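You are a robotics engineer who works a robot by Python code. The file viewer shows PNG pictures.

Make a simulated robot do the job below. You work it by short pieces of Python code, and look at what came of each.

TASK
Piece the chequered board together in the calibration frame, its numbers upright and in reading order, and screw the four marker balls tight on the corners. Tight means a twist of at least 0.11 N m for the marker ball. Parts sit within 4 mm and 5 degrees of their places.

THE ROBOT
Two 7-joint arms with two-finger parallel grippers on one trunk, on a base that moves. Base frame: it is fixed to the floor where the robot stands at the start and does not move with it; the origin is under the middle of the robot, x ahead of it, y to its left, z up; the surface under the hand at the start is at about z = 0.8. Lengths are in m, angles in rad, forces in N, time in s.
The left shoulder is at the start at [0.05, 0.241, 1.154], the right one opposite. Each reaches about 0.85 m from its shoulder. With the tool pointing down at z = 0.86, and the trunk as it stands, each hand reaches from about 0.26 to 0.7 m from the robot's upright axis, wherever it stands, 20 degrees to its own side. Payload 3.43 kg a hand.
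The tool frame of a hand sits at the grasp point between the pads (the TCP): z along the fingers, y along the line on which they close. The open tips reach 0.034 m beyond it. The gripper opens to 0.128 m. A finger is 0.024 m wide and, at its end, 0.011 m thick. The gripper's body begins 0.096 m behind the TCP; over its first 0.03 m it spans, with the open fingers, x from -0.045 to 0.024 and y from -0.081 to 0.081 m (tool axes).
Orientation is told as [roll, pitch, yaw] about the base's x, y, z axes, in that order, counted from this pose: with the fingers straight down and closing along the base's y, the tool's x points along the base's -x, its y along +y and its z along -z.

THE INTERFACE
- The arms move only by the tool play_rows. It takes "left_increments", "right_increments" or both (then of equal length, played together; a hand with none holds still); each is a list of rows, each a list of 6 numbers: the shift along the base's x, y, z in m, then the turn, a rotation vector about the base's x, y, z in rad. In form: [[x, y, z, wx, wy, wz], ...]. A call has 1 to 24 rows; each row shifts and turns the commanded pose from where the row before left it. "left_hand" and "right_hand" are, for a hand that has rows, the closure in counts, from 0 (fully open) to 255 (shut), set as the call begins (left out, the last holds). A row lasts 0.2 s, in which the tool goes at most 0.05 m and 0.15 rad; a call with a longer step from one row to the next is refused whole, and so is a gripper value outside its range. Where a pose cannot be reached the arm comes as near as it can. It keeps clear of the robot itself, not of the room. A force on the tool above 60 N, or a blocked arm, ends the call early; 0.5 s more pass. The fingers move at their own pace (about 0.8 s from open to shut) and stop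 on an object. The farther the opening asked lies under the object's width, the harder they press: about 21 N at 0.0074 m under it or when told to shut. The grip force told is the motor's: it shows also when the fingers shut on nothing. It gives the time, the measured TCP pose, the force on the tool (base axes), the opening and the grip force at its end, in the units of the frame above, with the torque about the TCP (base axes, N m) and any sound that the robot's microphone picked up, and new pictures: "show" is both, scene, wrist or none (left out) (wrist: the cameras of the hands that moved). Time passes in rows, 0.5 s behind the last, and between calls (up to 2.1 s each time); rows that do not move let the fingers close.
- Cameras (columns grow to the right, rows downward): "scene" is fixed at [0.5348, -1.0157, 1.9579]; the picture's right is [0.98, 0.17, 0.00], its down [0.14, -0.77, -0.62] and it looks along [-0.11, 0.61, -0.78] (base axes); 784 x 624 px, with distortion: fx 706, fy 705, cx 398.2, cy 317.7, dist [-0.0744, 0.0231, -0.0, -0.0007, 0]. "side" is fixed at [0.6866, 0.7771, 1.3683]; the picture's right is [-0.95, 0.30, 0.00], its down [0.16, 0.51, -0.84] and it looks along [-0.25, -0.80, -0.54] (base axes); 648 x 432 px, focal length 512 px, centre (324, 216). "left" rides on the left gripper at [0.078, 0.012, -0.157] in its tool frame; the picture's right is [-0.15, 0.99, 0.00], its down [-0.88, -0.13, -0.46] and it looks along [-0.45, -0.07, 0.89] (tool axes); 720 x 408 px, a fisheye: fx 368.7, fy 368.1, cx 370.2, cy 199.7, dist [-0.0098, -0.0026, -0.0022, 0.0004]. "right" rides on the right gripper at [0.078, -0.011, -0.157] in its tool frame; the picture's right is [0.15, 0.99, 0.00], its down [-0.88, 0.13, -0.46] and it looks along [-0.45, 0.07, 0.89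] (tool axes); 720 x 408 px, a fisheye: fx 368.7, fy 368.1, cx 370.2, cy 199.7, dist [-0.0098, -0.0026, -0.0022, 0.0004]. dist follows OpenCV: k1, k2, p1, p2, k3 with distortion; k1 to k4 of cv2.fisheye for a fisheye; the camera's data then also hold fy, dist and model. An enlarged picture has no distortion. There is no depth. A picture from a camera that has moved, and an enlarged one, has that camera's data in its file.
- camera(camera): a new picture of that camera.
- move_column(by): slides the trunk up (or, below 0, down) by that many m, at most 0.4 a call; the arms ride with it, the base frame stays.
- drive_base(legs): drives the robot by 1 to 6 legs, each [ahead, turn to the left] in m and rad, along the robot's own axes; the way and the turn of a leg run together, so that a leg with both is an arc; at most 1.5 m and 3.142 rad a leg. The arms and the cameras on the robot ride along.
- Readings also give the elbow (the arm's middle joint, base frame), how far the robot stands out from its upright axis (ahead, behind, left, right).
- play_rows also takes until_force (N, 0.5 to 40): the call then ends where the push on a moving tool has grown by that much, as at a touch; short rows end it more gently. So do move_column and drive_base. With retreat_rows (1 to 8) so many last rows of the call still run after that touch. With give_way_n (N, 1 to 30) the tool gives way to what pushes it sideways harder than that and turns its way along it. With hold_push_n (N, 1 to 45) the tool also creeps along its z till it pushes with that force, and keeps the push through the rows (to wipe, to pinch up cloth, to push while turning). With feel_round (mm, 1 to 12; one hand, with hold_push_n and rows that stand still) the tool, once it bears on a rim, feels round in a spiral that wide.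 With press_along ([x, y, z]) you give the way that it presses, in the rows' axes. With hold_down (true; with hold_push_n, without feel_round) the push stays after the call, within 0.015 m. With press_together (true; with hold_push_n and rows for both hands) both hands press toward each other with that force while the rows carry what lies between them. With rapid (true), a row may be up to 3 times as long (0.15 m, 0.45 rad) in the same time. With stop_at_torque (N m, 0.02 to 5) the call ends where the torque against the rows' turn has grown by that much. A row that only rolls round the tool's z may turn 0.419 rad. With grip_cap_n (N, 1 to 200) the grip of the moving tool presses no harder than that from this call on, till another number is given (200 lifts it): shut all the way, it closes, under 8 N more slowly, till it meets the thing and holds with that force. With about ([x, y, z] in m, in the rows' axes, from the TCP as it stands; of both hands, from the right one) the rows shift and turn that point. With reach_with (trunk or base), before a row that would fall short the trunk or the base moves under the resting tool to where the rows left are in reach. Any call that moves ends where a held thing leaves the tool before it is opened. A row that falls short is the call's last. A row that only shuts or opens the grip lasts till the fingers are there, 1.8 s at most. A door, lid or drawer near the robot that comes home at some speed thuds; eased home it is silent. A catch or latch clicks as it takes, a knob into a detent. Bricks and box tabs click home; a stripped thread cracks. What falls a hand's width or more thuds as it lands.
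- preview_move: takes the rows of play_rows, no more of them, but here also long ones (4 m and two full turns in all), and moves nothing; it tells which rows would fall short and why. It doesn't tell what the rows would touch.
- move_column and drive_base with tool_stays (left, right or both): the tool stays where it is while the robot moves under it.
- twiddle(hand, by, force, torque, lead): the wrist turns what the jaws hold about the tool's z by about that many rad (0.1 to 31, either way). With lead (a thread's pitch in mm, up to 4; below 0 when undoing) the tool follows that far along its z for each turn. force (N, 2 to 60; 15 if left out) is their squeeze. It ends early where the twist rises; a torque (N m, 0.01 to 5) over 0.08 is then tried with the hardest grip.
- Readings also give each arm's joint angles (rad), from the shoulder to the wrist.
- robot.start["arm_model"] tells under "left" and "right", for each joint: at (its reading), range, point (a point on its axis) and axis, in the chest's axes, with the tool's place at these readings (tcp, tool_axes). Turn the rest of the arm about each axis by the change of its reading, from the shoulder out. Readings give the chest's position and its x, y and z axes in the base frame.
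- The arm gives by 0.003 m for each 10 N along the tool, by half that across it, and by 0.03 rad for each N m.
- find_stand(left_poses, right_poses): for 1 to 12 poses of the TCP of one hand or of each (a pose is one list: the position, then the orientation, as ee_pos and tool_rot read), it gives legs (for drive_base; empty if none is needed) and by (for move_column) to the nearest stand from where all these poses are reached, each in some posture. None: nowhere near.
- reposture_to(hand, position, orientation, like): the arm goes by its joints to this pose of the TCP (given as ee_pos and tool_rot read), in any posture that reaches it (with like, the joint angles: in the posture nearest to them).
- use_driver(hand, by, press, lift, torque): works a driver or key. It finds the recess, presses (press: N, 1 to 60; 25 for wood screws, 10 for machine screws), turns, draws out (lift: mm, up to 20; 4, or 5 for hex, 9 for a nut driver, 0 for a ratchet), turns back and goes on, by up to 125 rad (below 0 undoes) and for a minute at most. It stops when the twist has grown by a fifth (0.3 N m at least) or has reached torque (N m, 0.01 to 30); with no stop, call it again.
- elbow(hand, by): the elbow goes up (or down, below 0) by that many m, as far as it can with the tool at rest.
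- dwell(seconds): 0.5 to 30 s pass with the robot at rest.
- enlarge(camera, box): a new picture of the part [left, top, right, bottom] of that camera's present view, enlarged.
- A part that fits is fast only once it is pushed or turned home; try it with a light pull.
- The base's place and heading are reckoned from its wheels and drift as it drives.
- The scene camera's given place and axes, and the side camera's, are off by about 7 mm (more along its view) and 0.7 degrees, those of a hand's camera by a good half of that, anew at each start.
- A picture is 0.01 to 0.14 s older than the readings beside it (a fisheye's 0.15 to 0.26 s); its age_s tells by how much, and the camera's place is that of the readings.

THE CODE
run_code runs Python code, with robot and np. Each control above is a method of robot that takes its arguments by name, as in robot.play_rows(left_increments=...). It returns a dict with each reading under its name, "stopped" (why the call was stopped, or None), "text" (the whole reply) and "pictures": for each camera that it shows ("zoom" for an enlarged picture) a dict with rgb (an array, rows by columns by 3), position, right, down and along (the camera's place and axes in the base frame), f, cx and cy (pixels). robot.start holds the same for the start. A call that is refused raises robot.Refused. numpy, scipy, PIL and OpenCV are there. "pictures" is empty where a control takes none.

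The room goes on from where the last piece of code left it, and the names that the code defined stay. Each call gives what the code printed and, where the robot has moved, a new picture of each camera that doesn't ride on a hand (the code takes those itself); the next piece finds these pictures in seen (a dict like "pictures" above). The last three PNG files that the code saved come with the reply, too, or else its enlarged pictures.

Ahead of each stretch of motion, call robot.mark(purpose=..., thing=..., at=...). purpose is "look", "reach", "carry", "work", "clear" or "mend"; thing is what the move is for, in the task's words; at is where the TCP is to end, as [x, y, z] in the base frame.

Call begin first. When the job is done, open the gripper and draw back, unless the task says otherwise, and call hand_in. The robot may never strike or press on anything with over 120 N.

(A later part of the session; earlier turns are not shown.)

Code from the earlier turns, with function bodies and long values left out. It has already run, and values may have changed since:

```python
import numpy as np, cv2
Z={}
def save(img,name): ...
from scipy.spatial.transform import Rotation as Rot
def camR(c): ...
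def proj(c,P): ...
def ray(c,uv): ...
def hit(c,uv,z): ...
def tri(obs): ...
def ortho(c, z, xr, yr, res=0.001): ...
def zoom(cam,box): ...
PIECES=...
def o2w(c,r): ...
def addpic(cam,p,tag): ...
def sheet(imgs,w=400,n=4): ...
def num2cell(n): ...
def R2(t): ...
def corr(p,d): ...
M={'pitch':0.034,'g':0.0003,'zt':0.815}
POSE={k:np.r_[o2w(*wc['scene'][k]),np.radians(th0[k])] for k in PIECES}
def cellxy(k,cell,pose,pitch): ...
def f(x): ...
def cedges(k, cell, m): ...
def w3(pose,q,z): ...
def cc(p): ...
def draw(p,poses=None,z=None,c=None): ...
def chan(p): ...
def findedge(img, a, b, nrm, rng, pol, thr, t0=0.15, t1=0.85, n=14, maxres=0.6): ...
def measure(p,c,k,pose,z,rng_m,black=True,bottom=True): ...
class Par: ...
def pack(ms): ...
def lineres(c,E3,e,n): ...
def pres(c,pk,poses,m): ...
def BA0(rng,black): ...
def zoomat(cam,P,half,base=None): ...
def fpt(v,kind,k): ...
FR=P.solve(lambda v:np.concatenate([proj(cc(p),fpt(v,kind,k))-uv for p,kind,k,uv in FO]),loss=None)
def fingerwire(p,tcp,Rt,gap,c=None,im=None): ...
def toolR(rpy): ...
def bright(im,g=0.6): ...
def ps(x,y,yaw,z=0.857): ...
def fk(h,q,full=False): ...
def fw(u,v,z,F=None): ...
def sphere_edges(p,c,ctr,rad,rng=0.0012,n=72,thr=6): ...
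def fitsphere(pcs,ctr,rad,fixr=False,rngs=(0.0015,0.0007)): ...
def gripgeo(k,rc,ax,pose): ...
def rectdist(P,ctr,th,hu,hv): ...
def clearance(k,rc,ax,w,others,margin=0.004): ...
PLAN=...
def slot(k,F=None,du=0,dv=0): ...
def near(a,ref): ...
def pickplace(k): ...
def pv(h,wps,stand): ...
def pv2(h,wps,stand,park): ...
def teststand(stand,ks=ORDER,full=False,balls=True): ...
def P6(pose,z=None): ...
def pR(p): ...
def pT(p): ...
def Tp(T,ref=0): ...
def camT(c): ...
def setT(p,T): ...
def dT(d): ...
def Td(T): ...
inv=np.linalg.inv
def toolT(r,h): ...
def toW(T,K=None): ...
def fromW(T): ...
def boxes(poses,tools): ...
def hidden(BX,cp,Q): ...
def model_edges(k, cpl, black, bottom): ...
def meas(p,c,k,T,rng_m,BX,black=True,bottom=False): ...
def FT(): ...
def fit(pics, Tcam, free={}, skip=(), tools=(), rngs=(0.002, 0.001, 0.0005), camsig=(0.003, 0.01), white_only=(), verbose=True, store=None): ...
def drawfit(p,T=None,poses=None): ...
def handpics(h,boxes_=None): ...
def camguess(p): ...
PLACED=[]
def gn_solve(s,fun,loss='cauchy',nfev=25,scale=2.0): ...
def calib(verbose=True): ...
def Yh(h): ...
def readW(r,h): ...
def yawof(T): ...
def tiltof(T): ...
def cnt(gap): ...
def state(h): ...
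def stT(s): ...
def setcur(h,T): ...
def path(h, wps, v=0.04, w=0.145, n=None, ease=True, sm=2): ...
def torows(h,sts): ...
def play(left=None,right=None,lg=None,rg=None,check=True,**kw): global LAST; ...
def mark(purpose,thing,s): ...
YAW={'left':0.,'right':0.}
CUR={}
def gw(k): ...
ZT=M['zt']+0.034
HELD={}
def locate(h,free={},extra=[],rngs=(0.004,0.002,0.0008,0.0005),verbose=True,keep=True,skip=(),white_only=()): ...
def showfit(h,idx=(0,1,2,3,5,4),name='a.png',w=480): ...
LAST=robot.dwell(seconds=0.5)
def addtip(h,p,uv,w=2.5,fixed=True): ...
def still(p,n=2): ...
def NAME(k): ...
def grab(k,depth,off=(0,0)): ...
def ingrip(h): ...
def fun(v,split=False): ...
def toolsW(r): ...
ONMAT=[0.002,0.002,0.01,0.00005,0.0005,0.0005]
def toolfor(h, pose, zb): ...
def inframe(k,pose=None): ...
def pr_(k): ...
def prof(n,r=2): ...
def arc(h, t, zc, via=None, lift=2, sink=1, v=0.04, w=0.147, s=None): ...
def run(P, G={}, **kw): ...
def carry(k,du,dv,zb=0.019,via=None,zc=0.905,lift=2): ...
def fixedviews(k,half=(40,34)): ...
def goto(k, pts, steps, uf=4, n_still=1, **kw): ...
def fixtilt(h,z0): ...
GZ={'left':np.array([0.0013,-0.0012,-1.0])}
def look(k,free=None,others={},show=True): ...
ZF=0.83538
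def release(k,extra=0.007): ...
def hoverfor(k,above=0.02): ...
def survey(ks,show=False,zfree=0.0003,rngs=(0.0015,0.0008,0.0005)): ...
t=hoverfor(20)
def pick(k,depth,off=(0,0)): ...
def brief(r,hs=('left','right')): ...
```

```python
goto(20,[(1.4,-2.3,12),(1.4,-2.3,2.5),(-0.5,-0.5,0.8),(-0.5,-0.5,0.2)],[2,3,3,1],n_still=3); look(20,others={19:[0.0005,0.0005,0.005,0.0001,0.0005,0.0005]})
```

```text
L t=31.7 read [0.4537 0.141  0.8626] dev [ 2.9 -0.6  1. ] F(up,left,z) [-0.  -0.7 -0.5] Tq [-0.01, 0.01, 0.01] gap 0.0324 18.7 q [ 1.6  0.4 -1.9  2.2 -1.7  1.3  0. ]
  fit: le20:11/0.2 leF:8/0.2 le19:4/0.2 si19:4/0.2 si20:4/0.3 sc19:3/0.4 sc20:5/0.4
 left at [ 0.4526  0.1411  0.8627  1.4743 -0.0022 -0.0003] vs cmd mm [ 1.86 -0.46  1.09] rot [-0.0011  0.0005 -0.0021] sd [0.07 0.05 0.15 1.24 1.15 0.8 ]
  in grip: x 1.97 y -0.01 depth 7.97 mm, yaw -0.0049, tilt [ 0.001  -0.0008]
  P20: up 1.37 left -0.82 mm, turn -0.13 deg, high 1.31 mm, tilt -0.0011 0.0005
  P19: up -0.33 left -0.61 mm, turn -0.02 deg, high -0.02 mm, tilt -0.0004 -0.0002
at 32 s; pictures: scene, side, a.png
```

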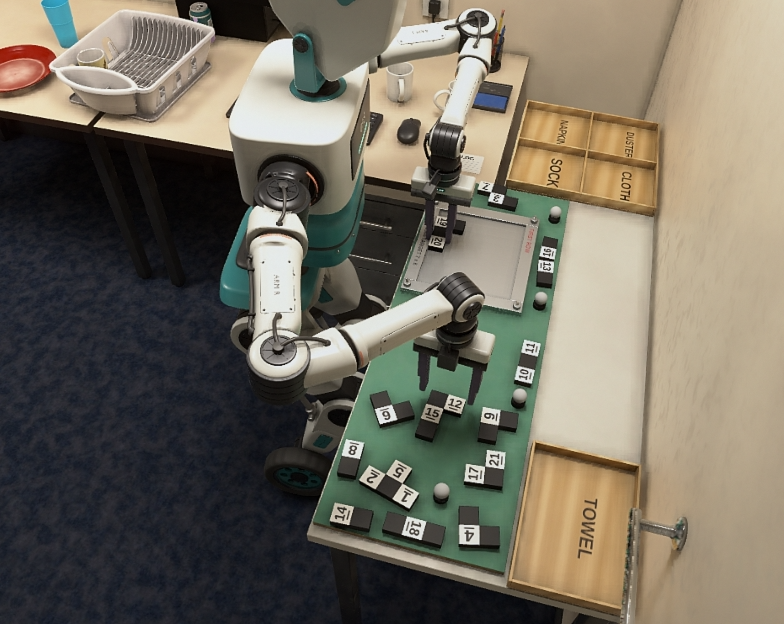

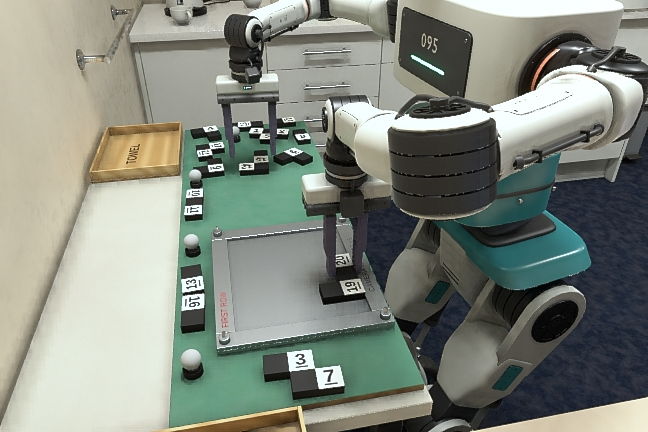

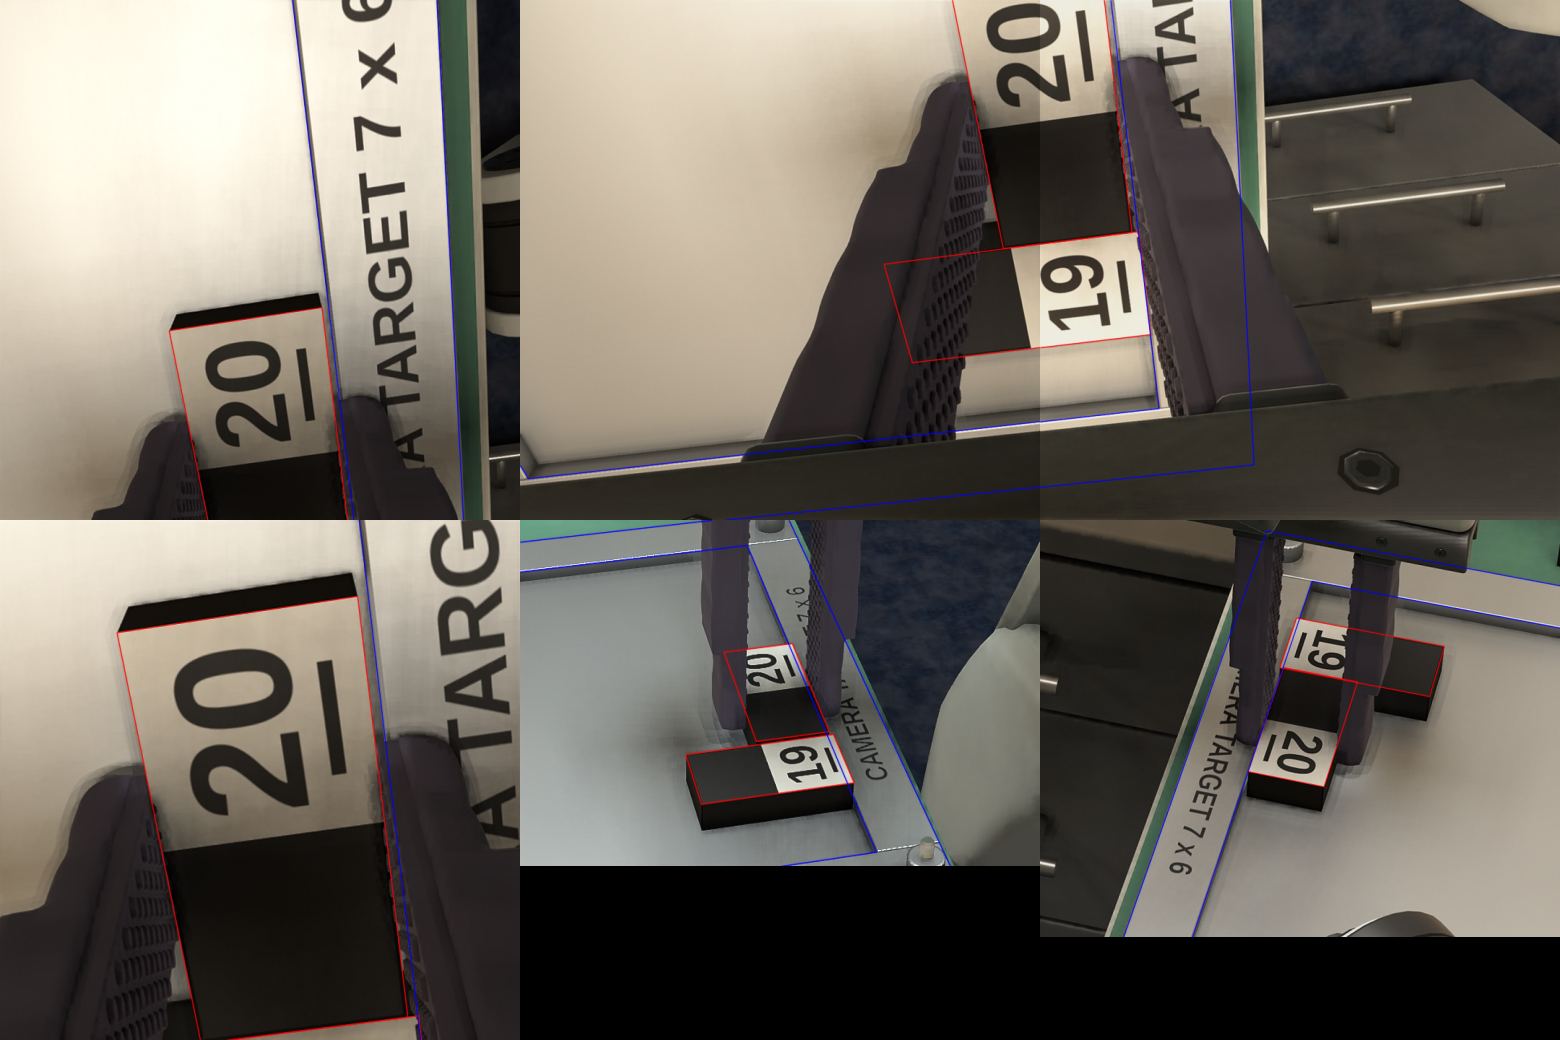

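```python
NB=[0.0005,0.0005,0.005,0.0001,0.0005,0.0005]
goto(20,[(-0.8,-0.6,0.5)],[6],uf=2.5,n_still=2); look(20,others={19:NB},show=False); save(sheet([drawfit(Z['last','left'][0][5],Z['last','left'][1])],400,1),'a.png')
```

```text
L t=34.0 read [0.4516 0.1423 0.8617] dev [0. 0. 0.] F(up,left,z) [ 0.  -0.1 -0.6] Tq [-0.01, -0.03, 0.06] gap 0.0324 18.6 q [ 1.6  0.4 -1.9  2.2 -1.7  1.3  0.1]
   stopped in row 8 (left hand): the force on the tool changed by as much as was asked; the commanded pose now lies on the row's line, as far along as the tool got ["stopped in row 8 (left hand): the force on the tool changed by as much as was asked; the commanded pose now lies on the row's line, as far along as the tool got"]
  fit: le20:12/0.2 leF:9/0.3 le19:4/3.8 si19:4/0.1 si20:4/0.4 sc19:2/0.5 sc20:5/0.2
 left at [ 0.4507  0.142   0.8626  1.4776  0.0057 -0.0026] vs cmd mm [-0.91 -0.29  0.88] rot [ 0.0006 -0.0007 -0.0005] sd [0.07 0.05 0.13 1.24 1.09 0.79]
  in grip: x 1.95 y -0.02 depth 7.92 mm, yaw -0.0047, tilt [ 0.001  -0.0008]
  P20: up -0.59 left 0.12 mm, turn 0.04 deg, high 1.12 mm, tilt 0.0068 -0.0018
  P19: up -0.37 left -0.22 mm, turn -0.14 deg, high 0.01 mm, tilt -0.0006 -0.0002
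at 34 s; pictures: scene, side, a.png
```

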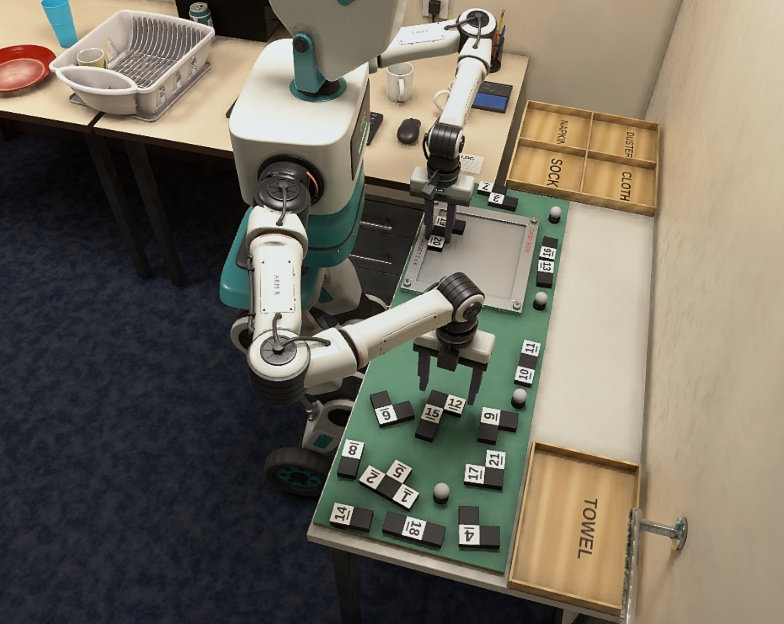

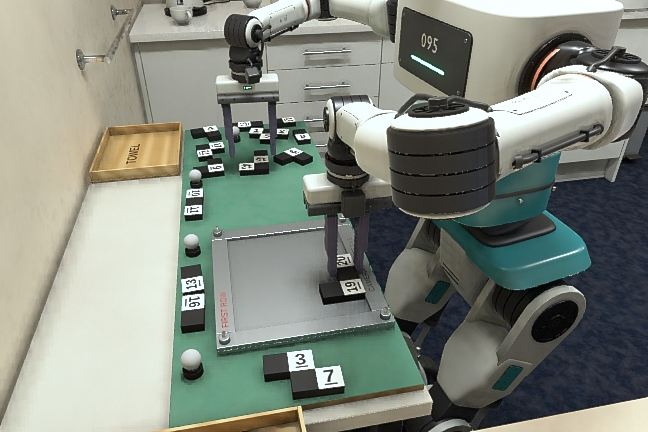

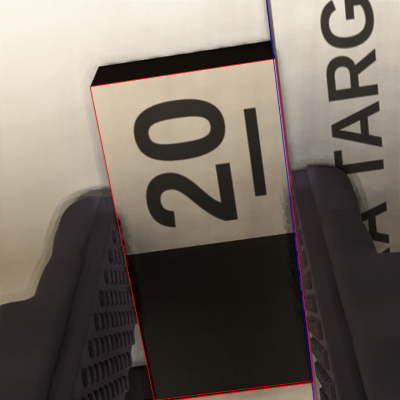

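```python
release(20)
print(clearance(16,(4,2.7),'u',1,[13],margin=0.0))
PLAN[16]=('left',(4,2.6),'u',1,263,85)
t=hoverfor(16,0.006); mark('reach',NAME(16),t)
p=still(arc('left',t,0.905,via=(0.58,0.15),lift=1,sink=1),3); print(len(p))
# the lift first, then the long turn
run({'left':p},{'left':gw(16)+0.0045} if False else {})
survey([19,20]); locate('left'); showfit('left',idx=(1,5))
```

```text
L t=34.5 read [0.4514 0.1423 0.8616] dev [ 0.7  0.3 -1. ] F(up,left,z) [-0.7  0.4  0.7] Tq [0.0, -0.03, -0.01] gap 0.0408 0.0 q [ 1.6  0.4 -1.9  2.2 -1.7  1.3  0.1]
[('p13', np.float64(37.0)), ('frame', np.float64(3.2))]
28
 L t=35.7 read [0.4787 0.1443 0.9042] dev [-0.8  1.1 -0.8] F(up,left,z) [ 0.2 -0.5  0.4] Tq [-0.02, 0.0, 0.0] gap 0.0408 0.0 q [ 1.7  0.5 -1.8  2.1 -1.5  1.4  0.3]
 L t=40.6 read [0.7023 0.1632 0.868 ] dev [-0.9 -0.8  0.7] F(up,left,z) [-0.1  0.2  1. ] Tq [0.01, 0.01, 0.0] gap 0.0408 0.1 q [ 1.6  0.2 -1.8  1.1 -1.4  1.4  2.3]
  fit: si19:7/0.2 si20:9/0.1 sc19:9/0.3 sc20:11/0.3
  P19: up -0.40 left -0.35 mm, turn -0.21 deg, high -0.06 mm, tilt -0.0008 -0.0002
  P20: up -0.56 left 0.22 mm, turn -0.04 deg, high -0.05 mm, tilt 0.0005 0.0001
  fit: le3:2/0.2 leF:13/0.6 le16:11/0.1 le13:4/0.3
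 left at [0.702  0.1632 0.8681 4.5949 0.0021 0.0054] vs cmd mm [-1.18 -0.8   0.76] rot [ 0.0021  0.0054 -0.0005] sd [0.06 0.05 0.09 1.14 0.78 0.36]
at 41 s; pictures: scene, side, a.png
```

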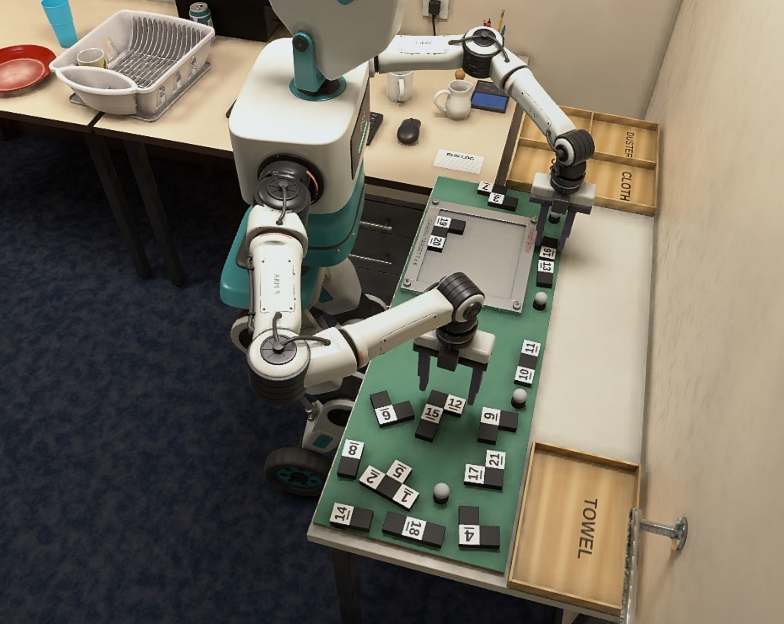

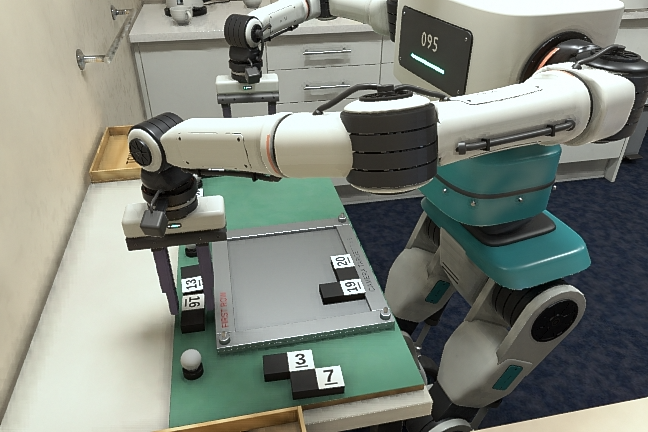

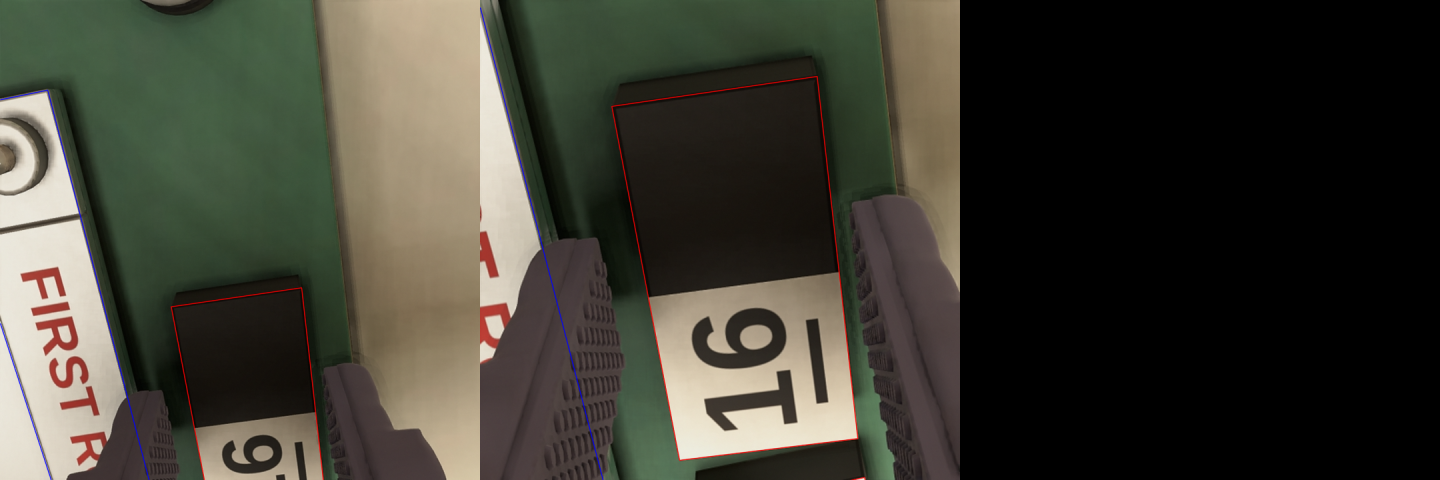

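```python
def descend(k,depth,off=(0,0),v=0.004):
    h=PLAN[k][0]; _,rc,ax,w,y0,y1=PLAN[k]; c,y=gripgeo(k,rc,ax,POSE[k]); y=near(y,YAW[h]); c=c+np.asarray(off); s=state(h)
    t=np.r_[c,ZT-depth,y,s[4:]*0.5]; mark('reach',NAME(k),t); n=max(2,int(np.ceil((s[2]-t[2])/v))); n1=max(1,int((s[2]-ZT-0.001)/(s[2]-t[2])*n))
    p=[]
    for i in range(n):
        q=s+(t-s)*min(1,(i+1)/n1); q[2]=s[2]+(t[2]-s[2])*(i+1)/n; p.append(q)
    r=play(**{h:still(p,2)},until_force=6)
    locate(h,rngs=(0.003,0.0015,0.0007,0.0005),verbose=False); HELD[h]=(k,inv(CUR[h])@pT(P6(POSE[k]))); ingrip(h); del HELD[h]
    return not r['stopped']
def close(k):
    h=PLAN[k][0]; s=state(h)
    play(**{h:[s,s],h[0]+'g':max(0,gw(k)-0.010)},check=False); HELD[h]=(k,inv(CUR[h])@pT(P6(POSE[k])))
    G=HELD[h][1]; _,rc,ax,w,y0,y1=PLAN[k]; r0,c0=PIECES[k][0]; q=G@np.array([-(rc[0]-r0)*M['pitch'],-(rc[1]-c0)*M['pitch'],0,1]); G[1,3]-=q[1]
    locate(h,free={k:ONMAT},extra=fixedviews(k),onmat=True,rngs=(0.003,0.0015,0.0007,0.0005))
    G=HELD[h][1]; GZ[h]=np.array([G[0,2],0.3*G[1,2],-1]); fixtilt(h,GZ[h]); ingrip(h)
    return abs(LAST[h+'_finger_gap']-gw(k))<0.002
descend(16,0.0045,off=(0.0013,0)); showfit('left',idx=(1,5))
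```

```text
L t=41.8 read [0.706  0.1654 0.8556] dev [ 1.5  1.3 -1.2] F(up,left,z) [-0.1  0.3 -0.7] Tq [-0.01, 0.05, 0.02] gap 0.0408 0.1 q [ 1.6  0.2 -1.8  1.1 -1.4  1.3  2.3]
 left at [0.7051 0.1652 0.8566 4.5939 0.0031 0.0006] vs cmd mm [ 0.58  1.18 -0.24] rot [ 0.002  -0.002  -0.0016] sd [0.09 0.05 0.19 1.26 1.19 0.75]
  in grip: x -1.49 y -1.69 depth 4.74 mm, yaw -0.0016, tilt [ 0.003 -0.001]
at 42 s; pictures: scene, side, a.png
```

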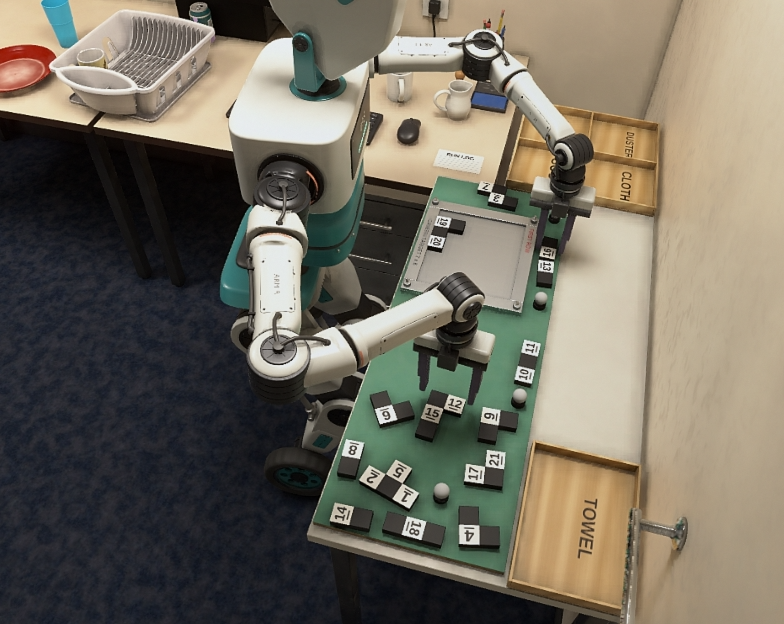

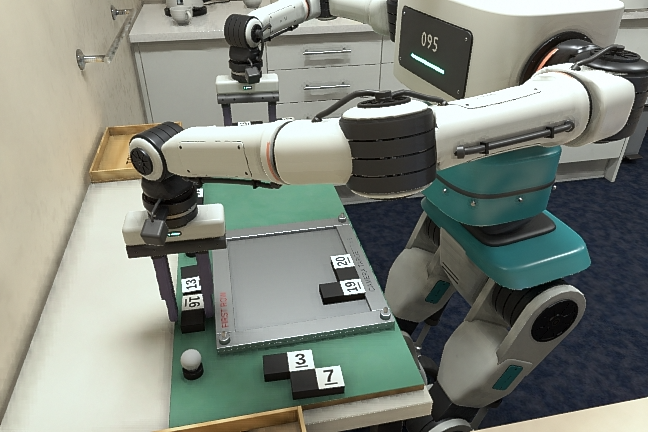

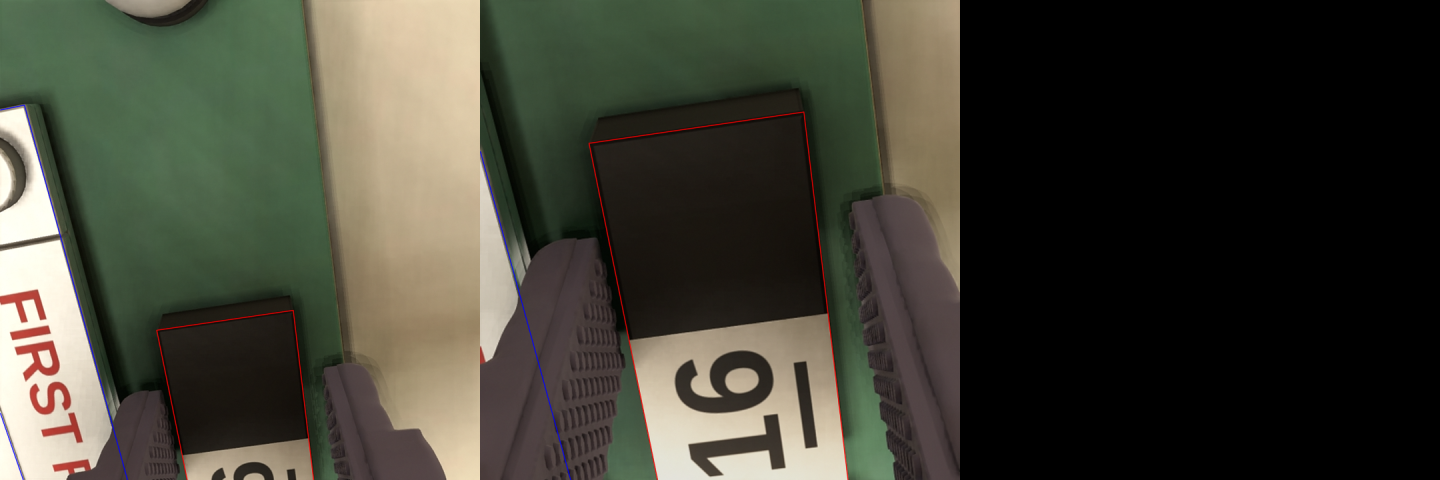

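```python
if close(16):
    run({'left':still(carry(16,0.0012,-0.002,zb=0.019,via=(0.59,0.15)),1)}); look(16)
```

```text
L t=42.8 read [0.7059 0.1653 0.8558] dev [ 0.8  0.1 -0.8] F(up,left,z) [-0.2 -0.2 -0.1] Tq [-0.02, 0.0, 0.0] gap 0.0328 18.7 q [ 1.6  0.2 -1.8  1.1 -1.4  1.3  2.3]
  fit: leF:9/0.7 le16:6/0.2 le13:3/0.1 si16:3/0.4 sc16:5/0.7
 left at [ 0.705   0.165   0.8569  4.5937  0.0038 -0.0002] vs cmd mm [-0.11 -0.16  0.3 ] rot [ 0.0007 -0.0008 -0.0002] sd [0.11 0.07 0.21 1.28 1.22 0.9 ]
  in grip: x -1.34 y -0.03 depth 4.47 mm, yaw -0.0015, tilt [ 0.0039 -0.0001]
 L t=44.1 read [0.6893 0.1633 0.9058] dev [-0.6 -0.1  0.8] F(up,left,z) [ 0.1 -0.1 -0.5] Tq [0.02, -0.03, 0.03] gap 0.0328 18.6 q [ 1.7  0.3 -1.8  1.3 -1.4  1.4  2.1]
 L t=49.0 read [0.4862 0.1298 0.8829] dev [ 0.4 -0.4 -1.1] F(up,left,z) [-0.6  0.1 -0.6] Tq [-0.01, -0.05, -0.01] gap 0.0328 18.6 q [ 1.7  0.4 -1.8  2.1 -1.6  1.4 -0. ]
  fit: le13:1/0.3 leF:14/0.2 le16:10/0.2 le20:11/0.2 si16:5/0.4 sc16:3/0.6
 left at [0.4857 0.1298 0.8828 1.4855 0.     0.0002] vs cmd mm [-0.1  -0.41 -1.1 ] rot [ 0.0039 -0.      0.0055] sd [0.06 0.04 0.09 0.55 1.07 0.81]
  in grip: x -1.28 y 0.04 depth 4.59 mm, yaw -0.0013, tilt [ 0.0039 -0.0001]
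  P16: up 1.04 left -2.36 mm, turn 0.30 deg, high 18.05 mm, tilt 0.0039 -0.0000
at 49 s; pictures: scene, side, a.png
```

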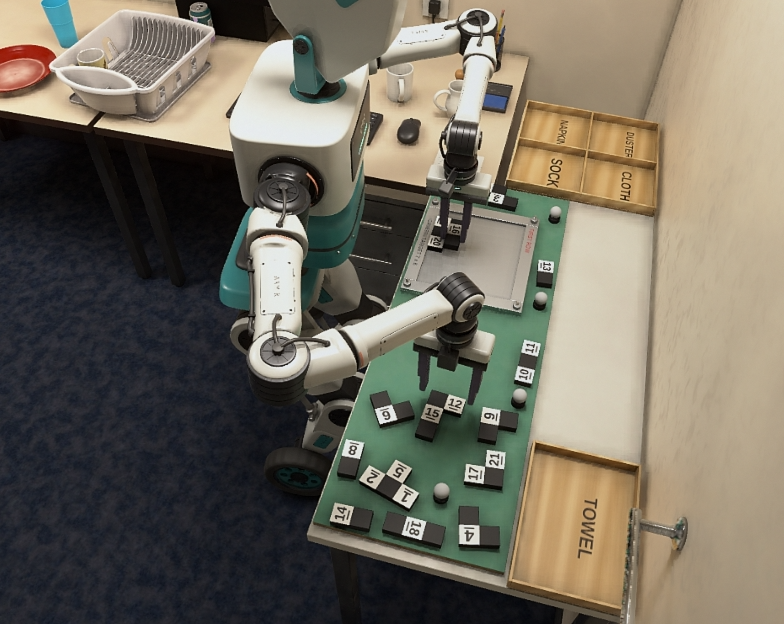

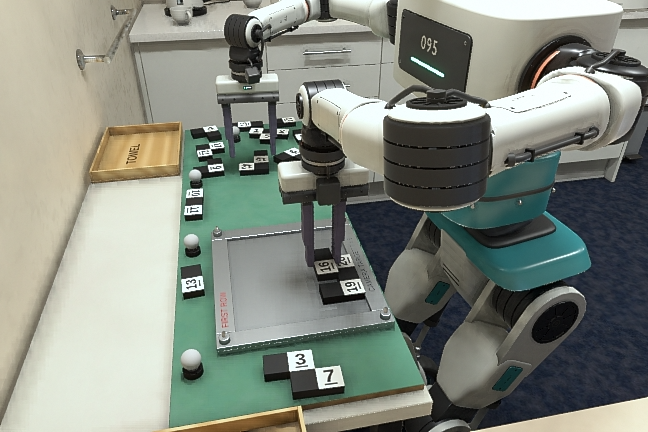

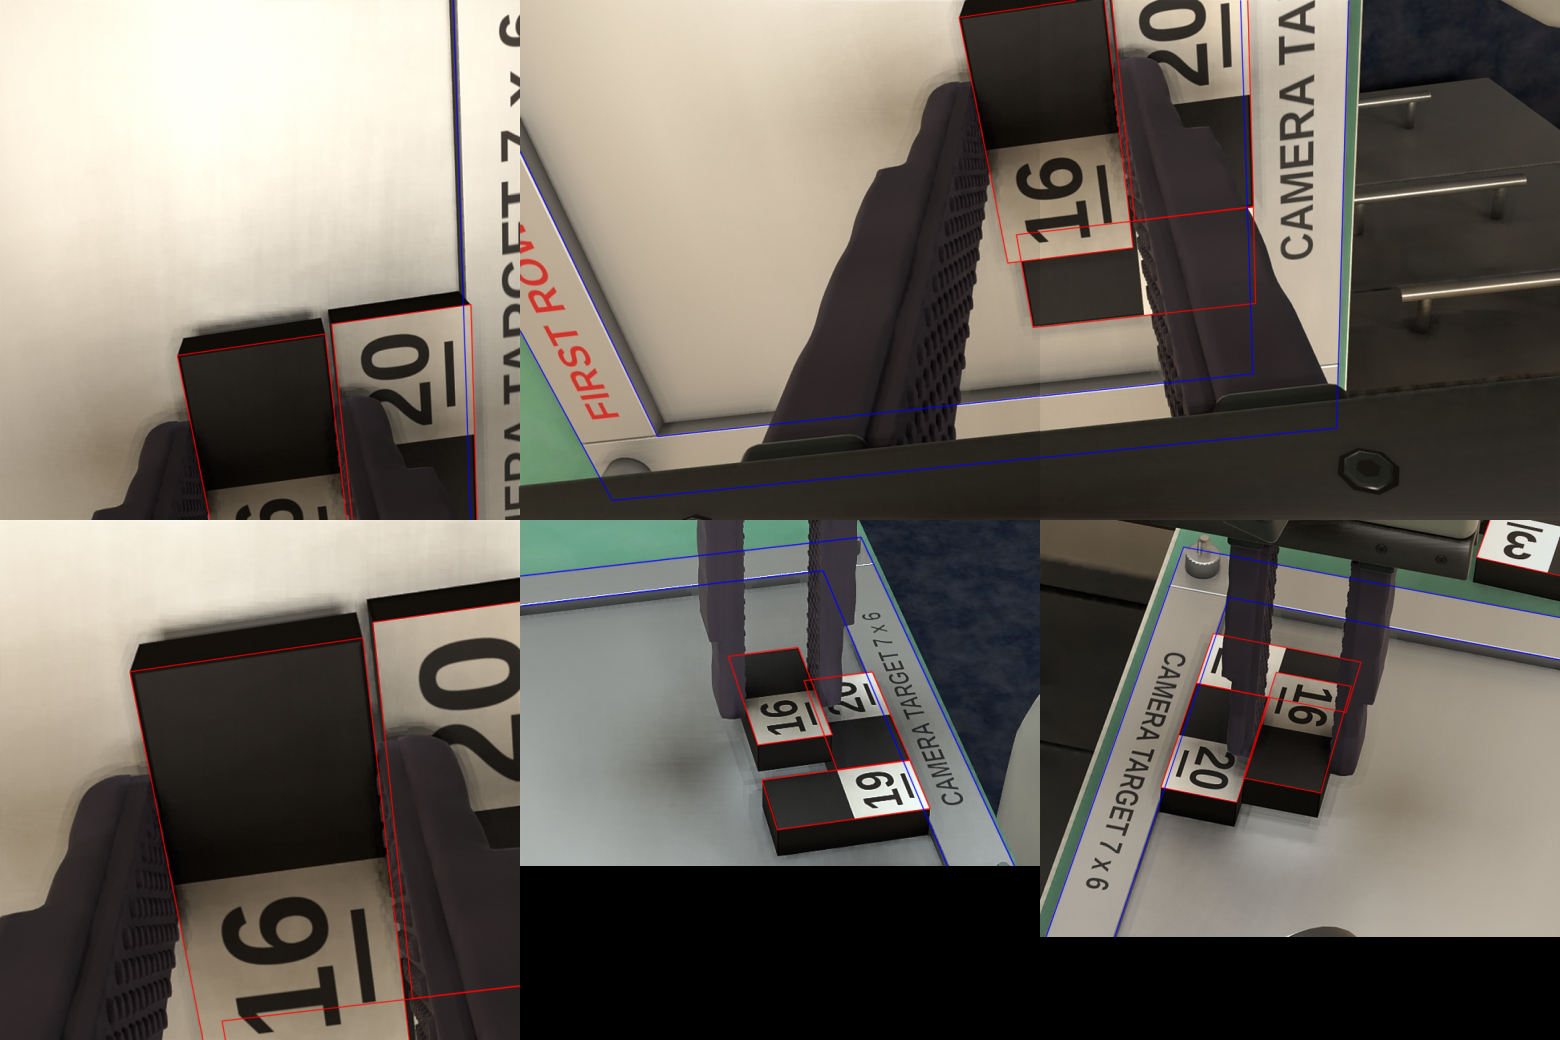

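```python
goto(16,[(1.0,-2.2,12),(0.3,-1.6,7.0),(-1.5,-0.8,5.9)],[2,2,4],uf=3,n_still=2); look(16,others={19:NB,20:NB})
```

```text
L t=51.2 read [0.4837 0.131  0.8707] dev [ 0.4 -0.7 -0. ] F(up,left,z) [ 0.7 -0.1 -0.4] Tq [0.02, 0.02, 0.01] gap 0.0328 18.9 q [ 1.6  0.4 -1.8  2.1 -1.6  1.4 -0. ]
  fit: le13:1/0.2 leF:13/0.2 le16:11/0.1 le20:7/0.7 le19:1/0.2 si16:5/0.2 si19:4/0.1 si20:2/0.4 sc16:4/0.1 sc19:2/0.1 sc20:3/0.3
 left at [ 0.4835  0.1316  0.8703  1.4792 -0.0057 -0.002 ] vs cmd mm [ 0.25 -0.12 -0.38] rot [-0.0018 -0.0022 -0.001 ] sd [0.07 0.04 0.11 0.58 1.09 0.69]
  in grip: x -1.34 y 0.04 depth 4.45 mm, yaw -0.0015, tilt [ 0.0039 -0.0001]
  P16: up -1.17 left -0.87 mm, turn -0.04 deg, high 5.37 mm, tilt -0.0018 -0.0022
  P19: up -0.40 left -0.35 mm, turn -0.15 deg, high -0.07 mm, tilt -0.0008 -0.0002
  P20: up -0.59 left 0.16 mm, turn -0.28 deg, high -0.15 mm, tilt 0.0005 -0.0000
at 51 s; pictures: scene, side, a.png
```

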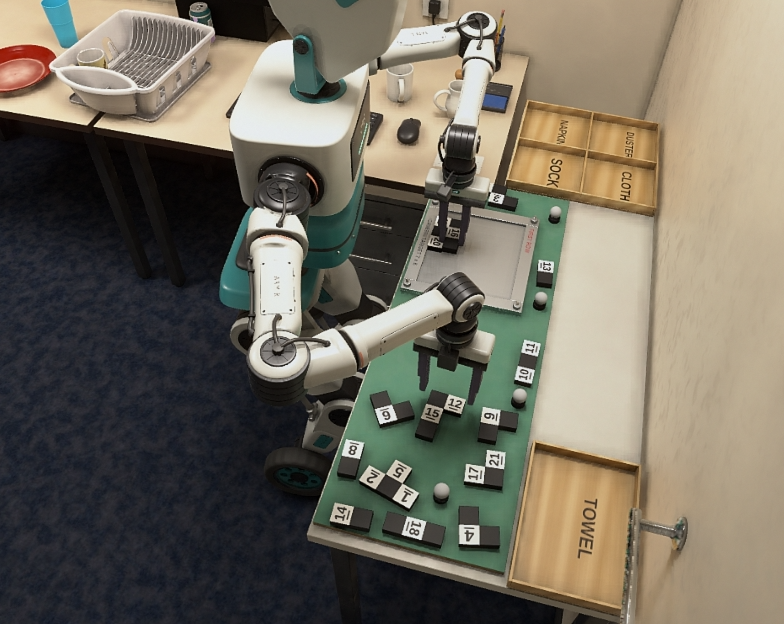

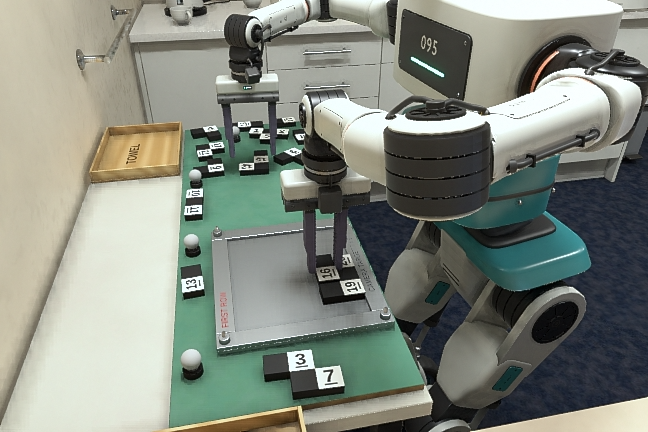

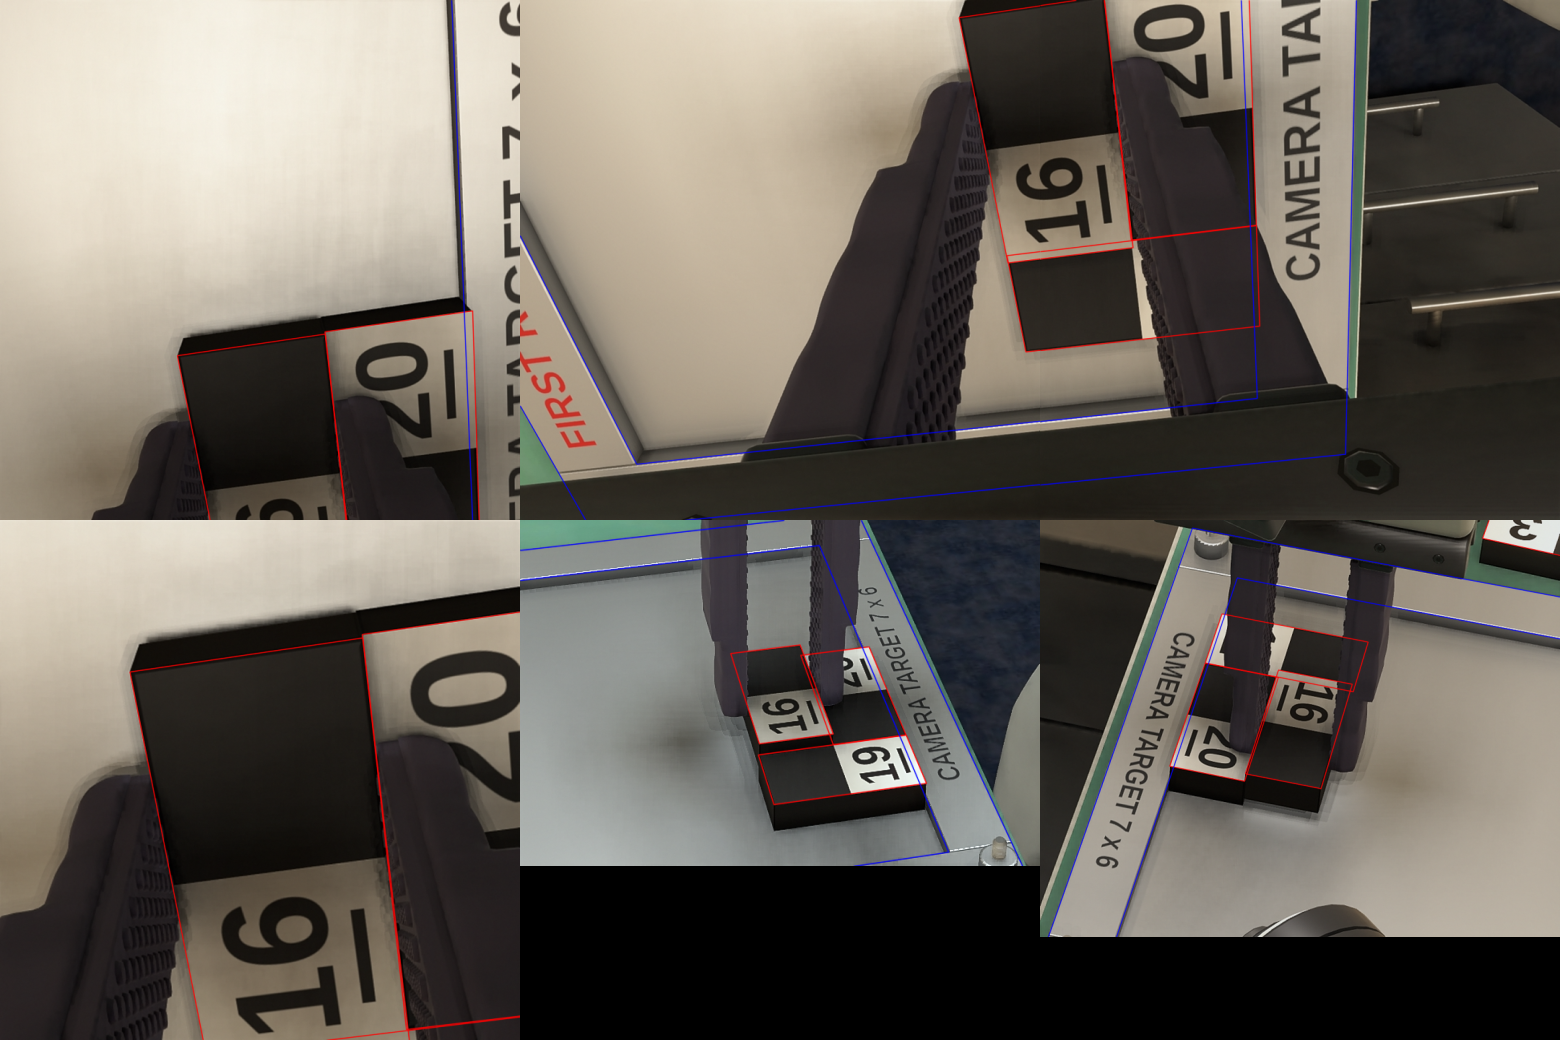

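```python
release(16)
PARKL=np.array([0.43,0.46,0.94,0.15,0,0]); mark('clear',NAME(16),PARKL)
pL=arc('left',PARKL,0.94,via=(0.49,0.31))
s=state('right'); a,_=pickplace(12); t=np.r_[a[:2],ZT-0.006,a[2],0,0]; f=prof(9)
pR=[s]*(len(pL)-9)+[s+(t-s)*x for x in f]
run({'left':still(pL,2),'right':still(pR,2)})
survey([16,19,20],True)
locate('right',rngs=(0.003,0.0015,0.0007,0.0005)); HELD['right']=(12,inv(CUR['right'])@pT(P6(POSE[12]))); ingrip('right'); del HELD['right']; showfit('right',idx=(1,5))
```

```text
L t=52.0 read [0.4836 0.1309 0.8707] dev [ 0.1 -0.7  0.4] F(up,left,z) [ 0.2  1.1 -0.4] Tq [0.0, -0.01, 0.0] gap 0.0404 0.1 q [ 1.6  0.4 -1.8  2.1 -1.6  1.4 -0. ]
 L t=55.5 read [0.4297 0.4591 0.9414] dev [-0.3 -0.9  1.4] F(up,left,z) [-0.6 -0.3  0.1] Tq [0.0, -0.01, 0.05] gap 0.0404 0.0 q [ 1.7  1.6 -1.6  2.3 -1.5  1.6 -2.4]
 R t=55.5 read [ 0.5249 -0.2901  0.8564] dev [ 0.5 -1.1  1.1] F(up,left,z) [-1.  -1.   0.6] Tq [0.05, 0.0, 0.02] gap 0.0803 0.1 q [ 1.3  1.4 -1.5  2.1 -1.7  1.4 -0.7]
Traceback (most recent call last):
  File "code41", line 8, in <module>
    survey([16,19,20],True)
    ~~~~~~^^^^^^^^^^^^^^^^^
  File "code33", line 10, in survey
    _,fp,sd=fit(pics,{},free={k:[0.001,0.001,0.015,zfree,0.003,0.003] for k in ks},tools=toolsW(),rngs=rngs)
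            ~~~^^^^^^^^^^^^^^^^^^^^^^^^^^^^^^^^^^^^^^^^^^^^^^^^^^^^^^^^^^^^^^^^^^^^^^^^^^^^^^^^^^^^^^^^^^^^^
TypeError: 'list' object is not callable
at 56 s; pictures: scene, side, 592_zoom.png, 593_zoom.png, 594_zoom.png
```

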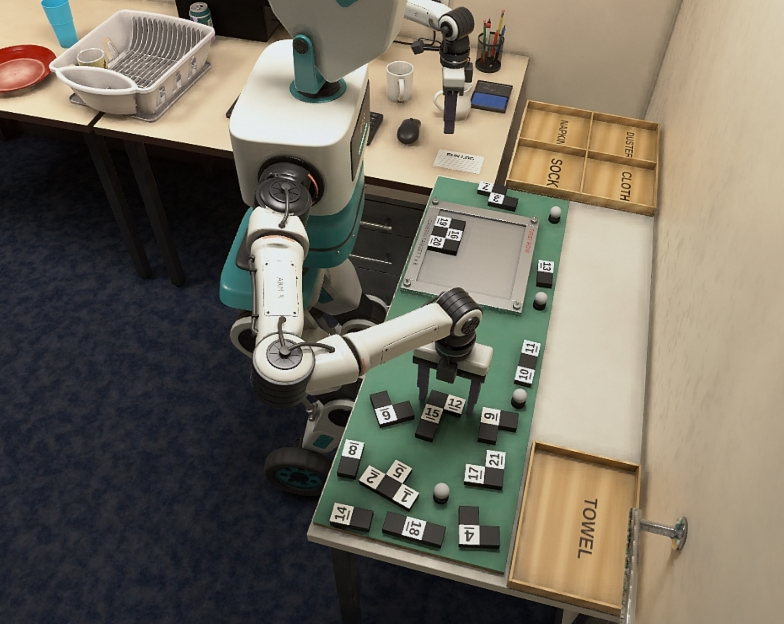

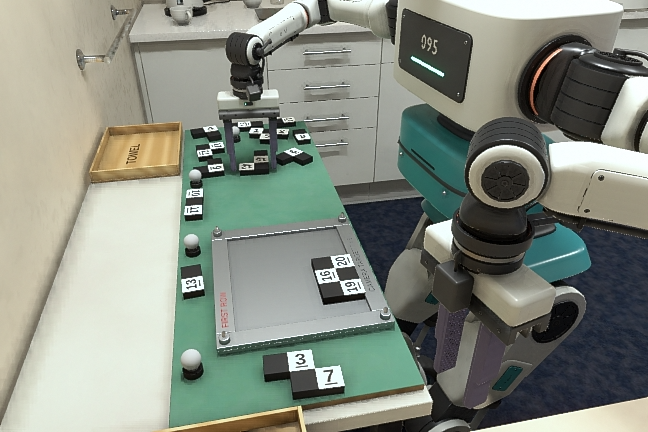

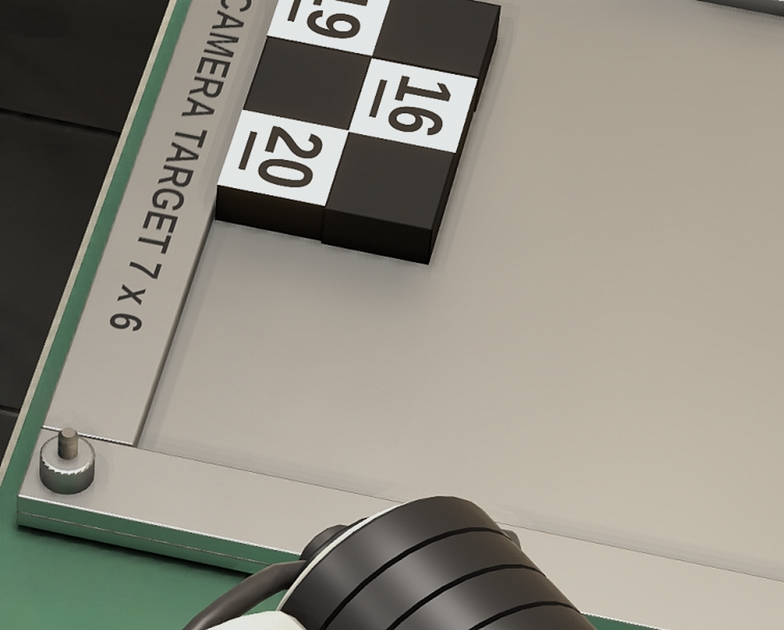

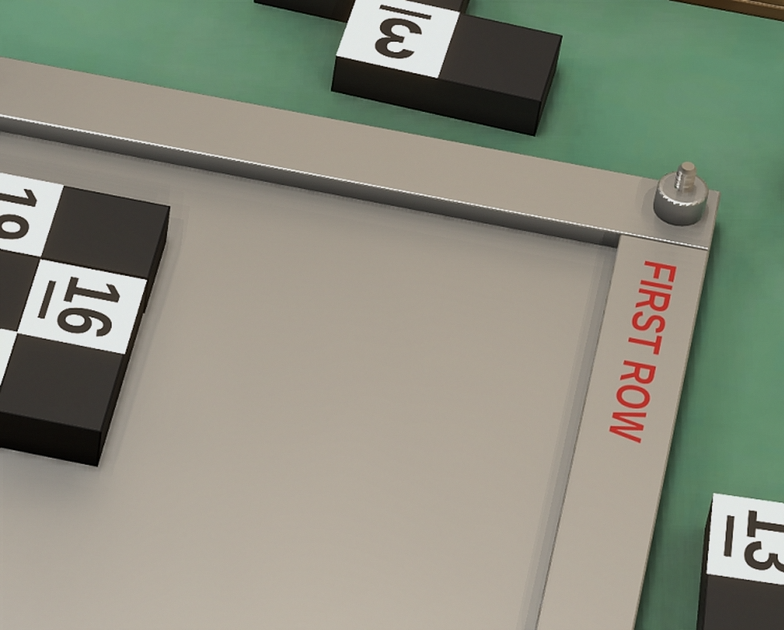

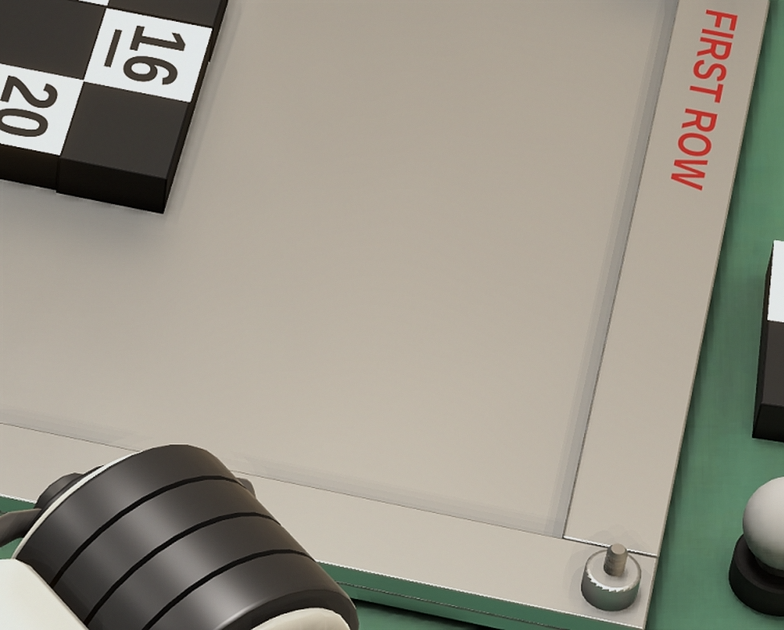

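```python
def pR(p): return Rot.from_rotvec([p[4],p[5],0]).as_matrix()@Rot.from_rotvec([0,0,p[2]]).as_matrix()
def check_grip(k):
    h=PLAN[k][0]; locate(h,rngs=(0.003,0.0015,0.0007,0.0005)); HELD[h]=(k,inv(CUR[h])@pT(P6(POSE[k]))); ingrip(h); del HELD[h]; showfit(h,idx=(1,5))
survey([16,19,20]); check_grip(12)
```

```text
fit: si16:13/0.2 si19:7/0.2 si20:9/0.2 sc16:16/0.3 sc19:9/0.3 sc20:12/0.3
  P16: up -0.90 left -0.92 mm, turn -0.08 deg, high -0.05 mm, tilt -0.0005 0.0001
  P19: up -0.40 left -0.35 mm, turn -0.21 deg, high -0.06 mm, tilt -0.0010 -0.0003
  P20: up -0.32 left 0.14 mm, turn -0.07 deg, high -0.05 mm, tilt 0.0006 -0.0002
  fit: ri12:24/0.2 ri9:8/0.4 ri10:3/0.2 ri6:1/0.2
 right at [ 0.5249 -0.2895  0.8546 -1.7363 -0.0006  0.001 ] vs cmd mm [ 0.51 -0.58 -0.72] rot [-0.0006  0.001   0.0013] sd [0.04 0.02 0.06 0.6  0.64 0.25]
  in grip: x 0.51 y -0.58 depth 6.72 mm, yaw 0.0013, tilt [-0.0007 -0.0009]
at 56 s; pictures: a.png
```

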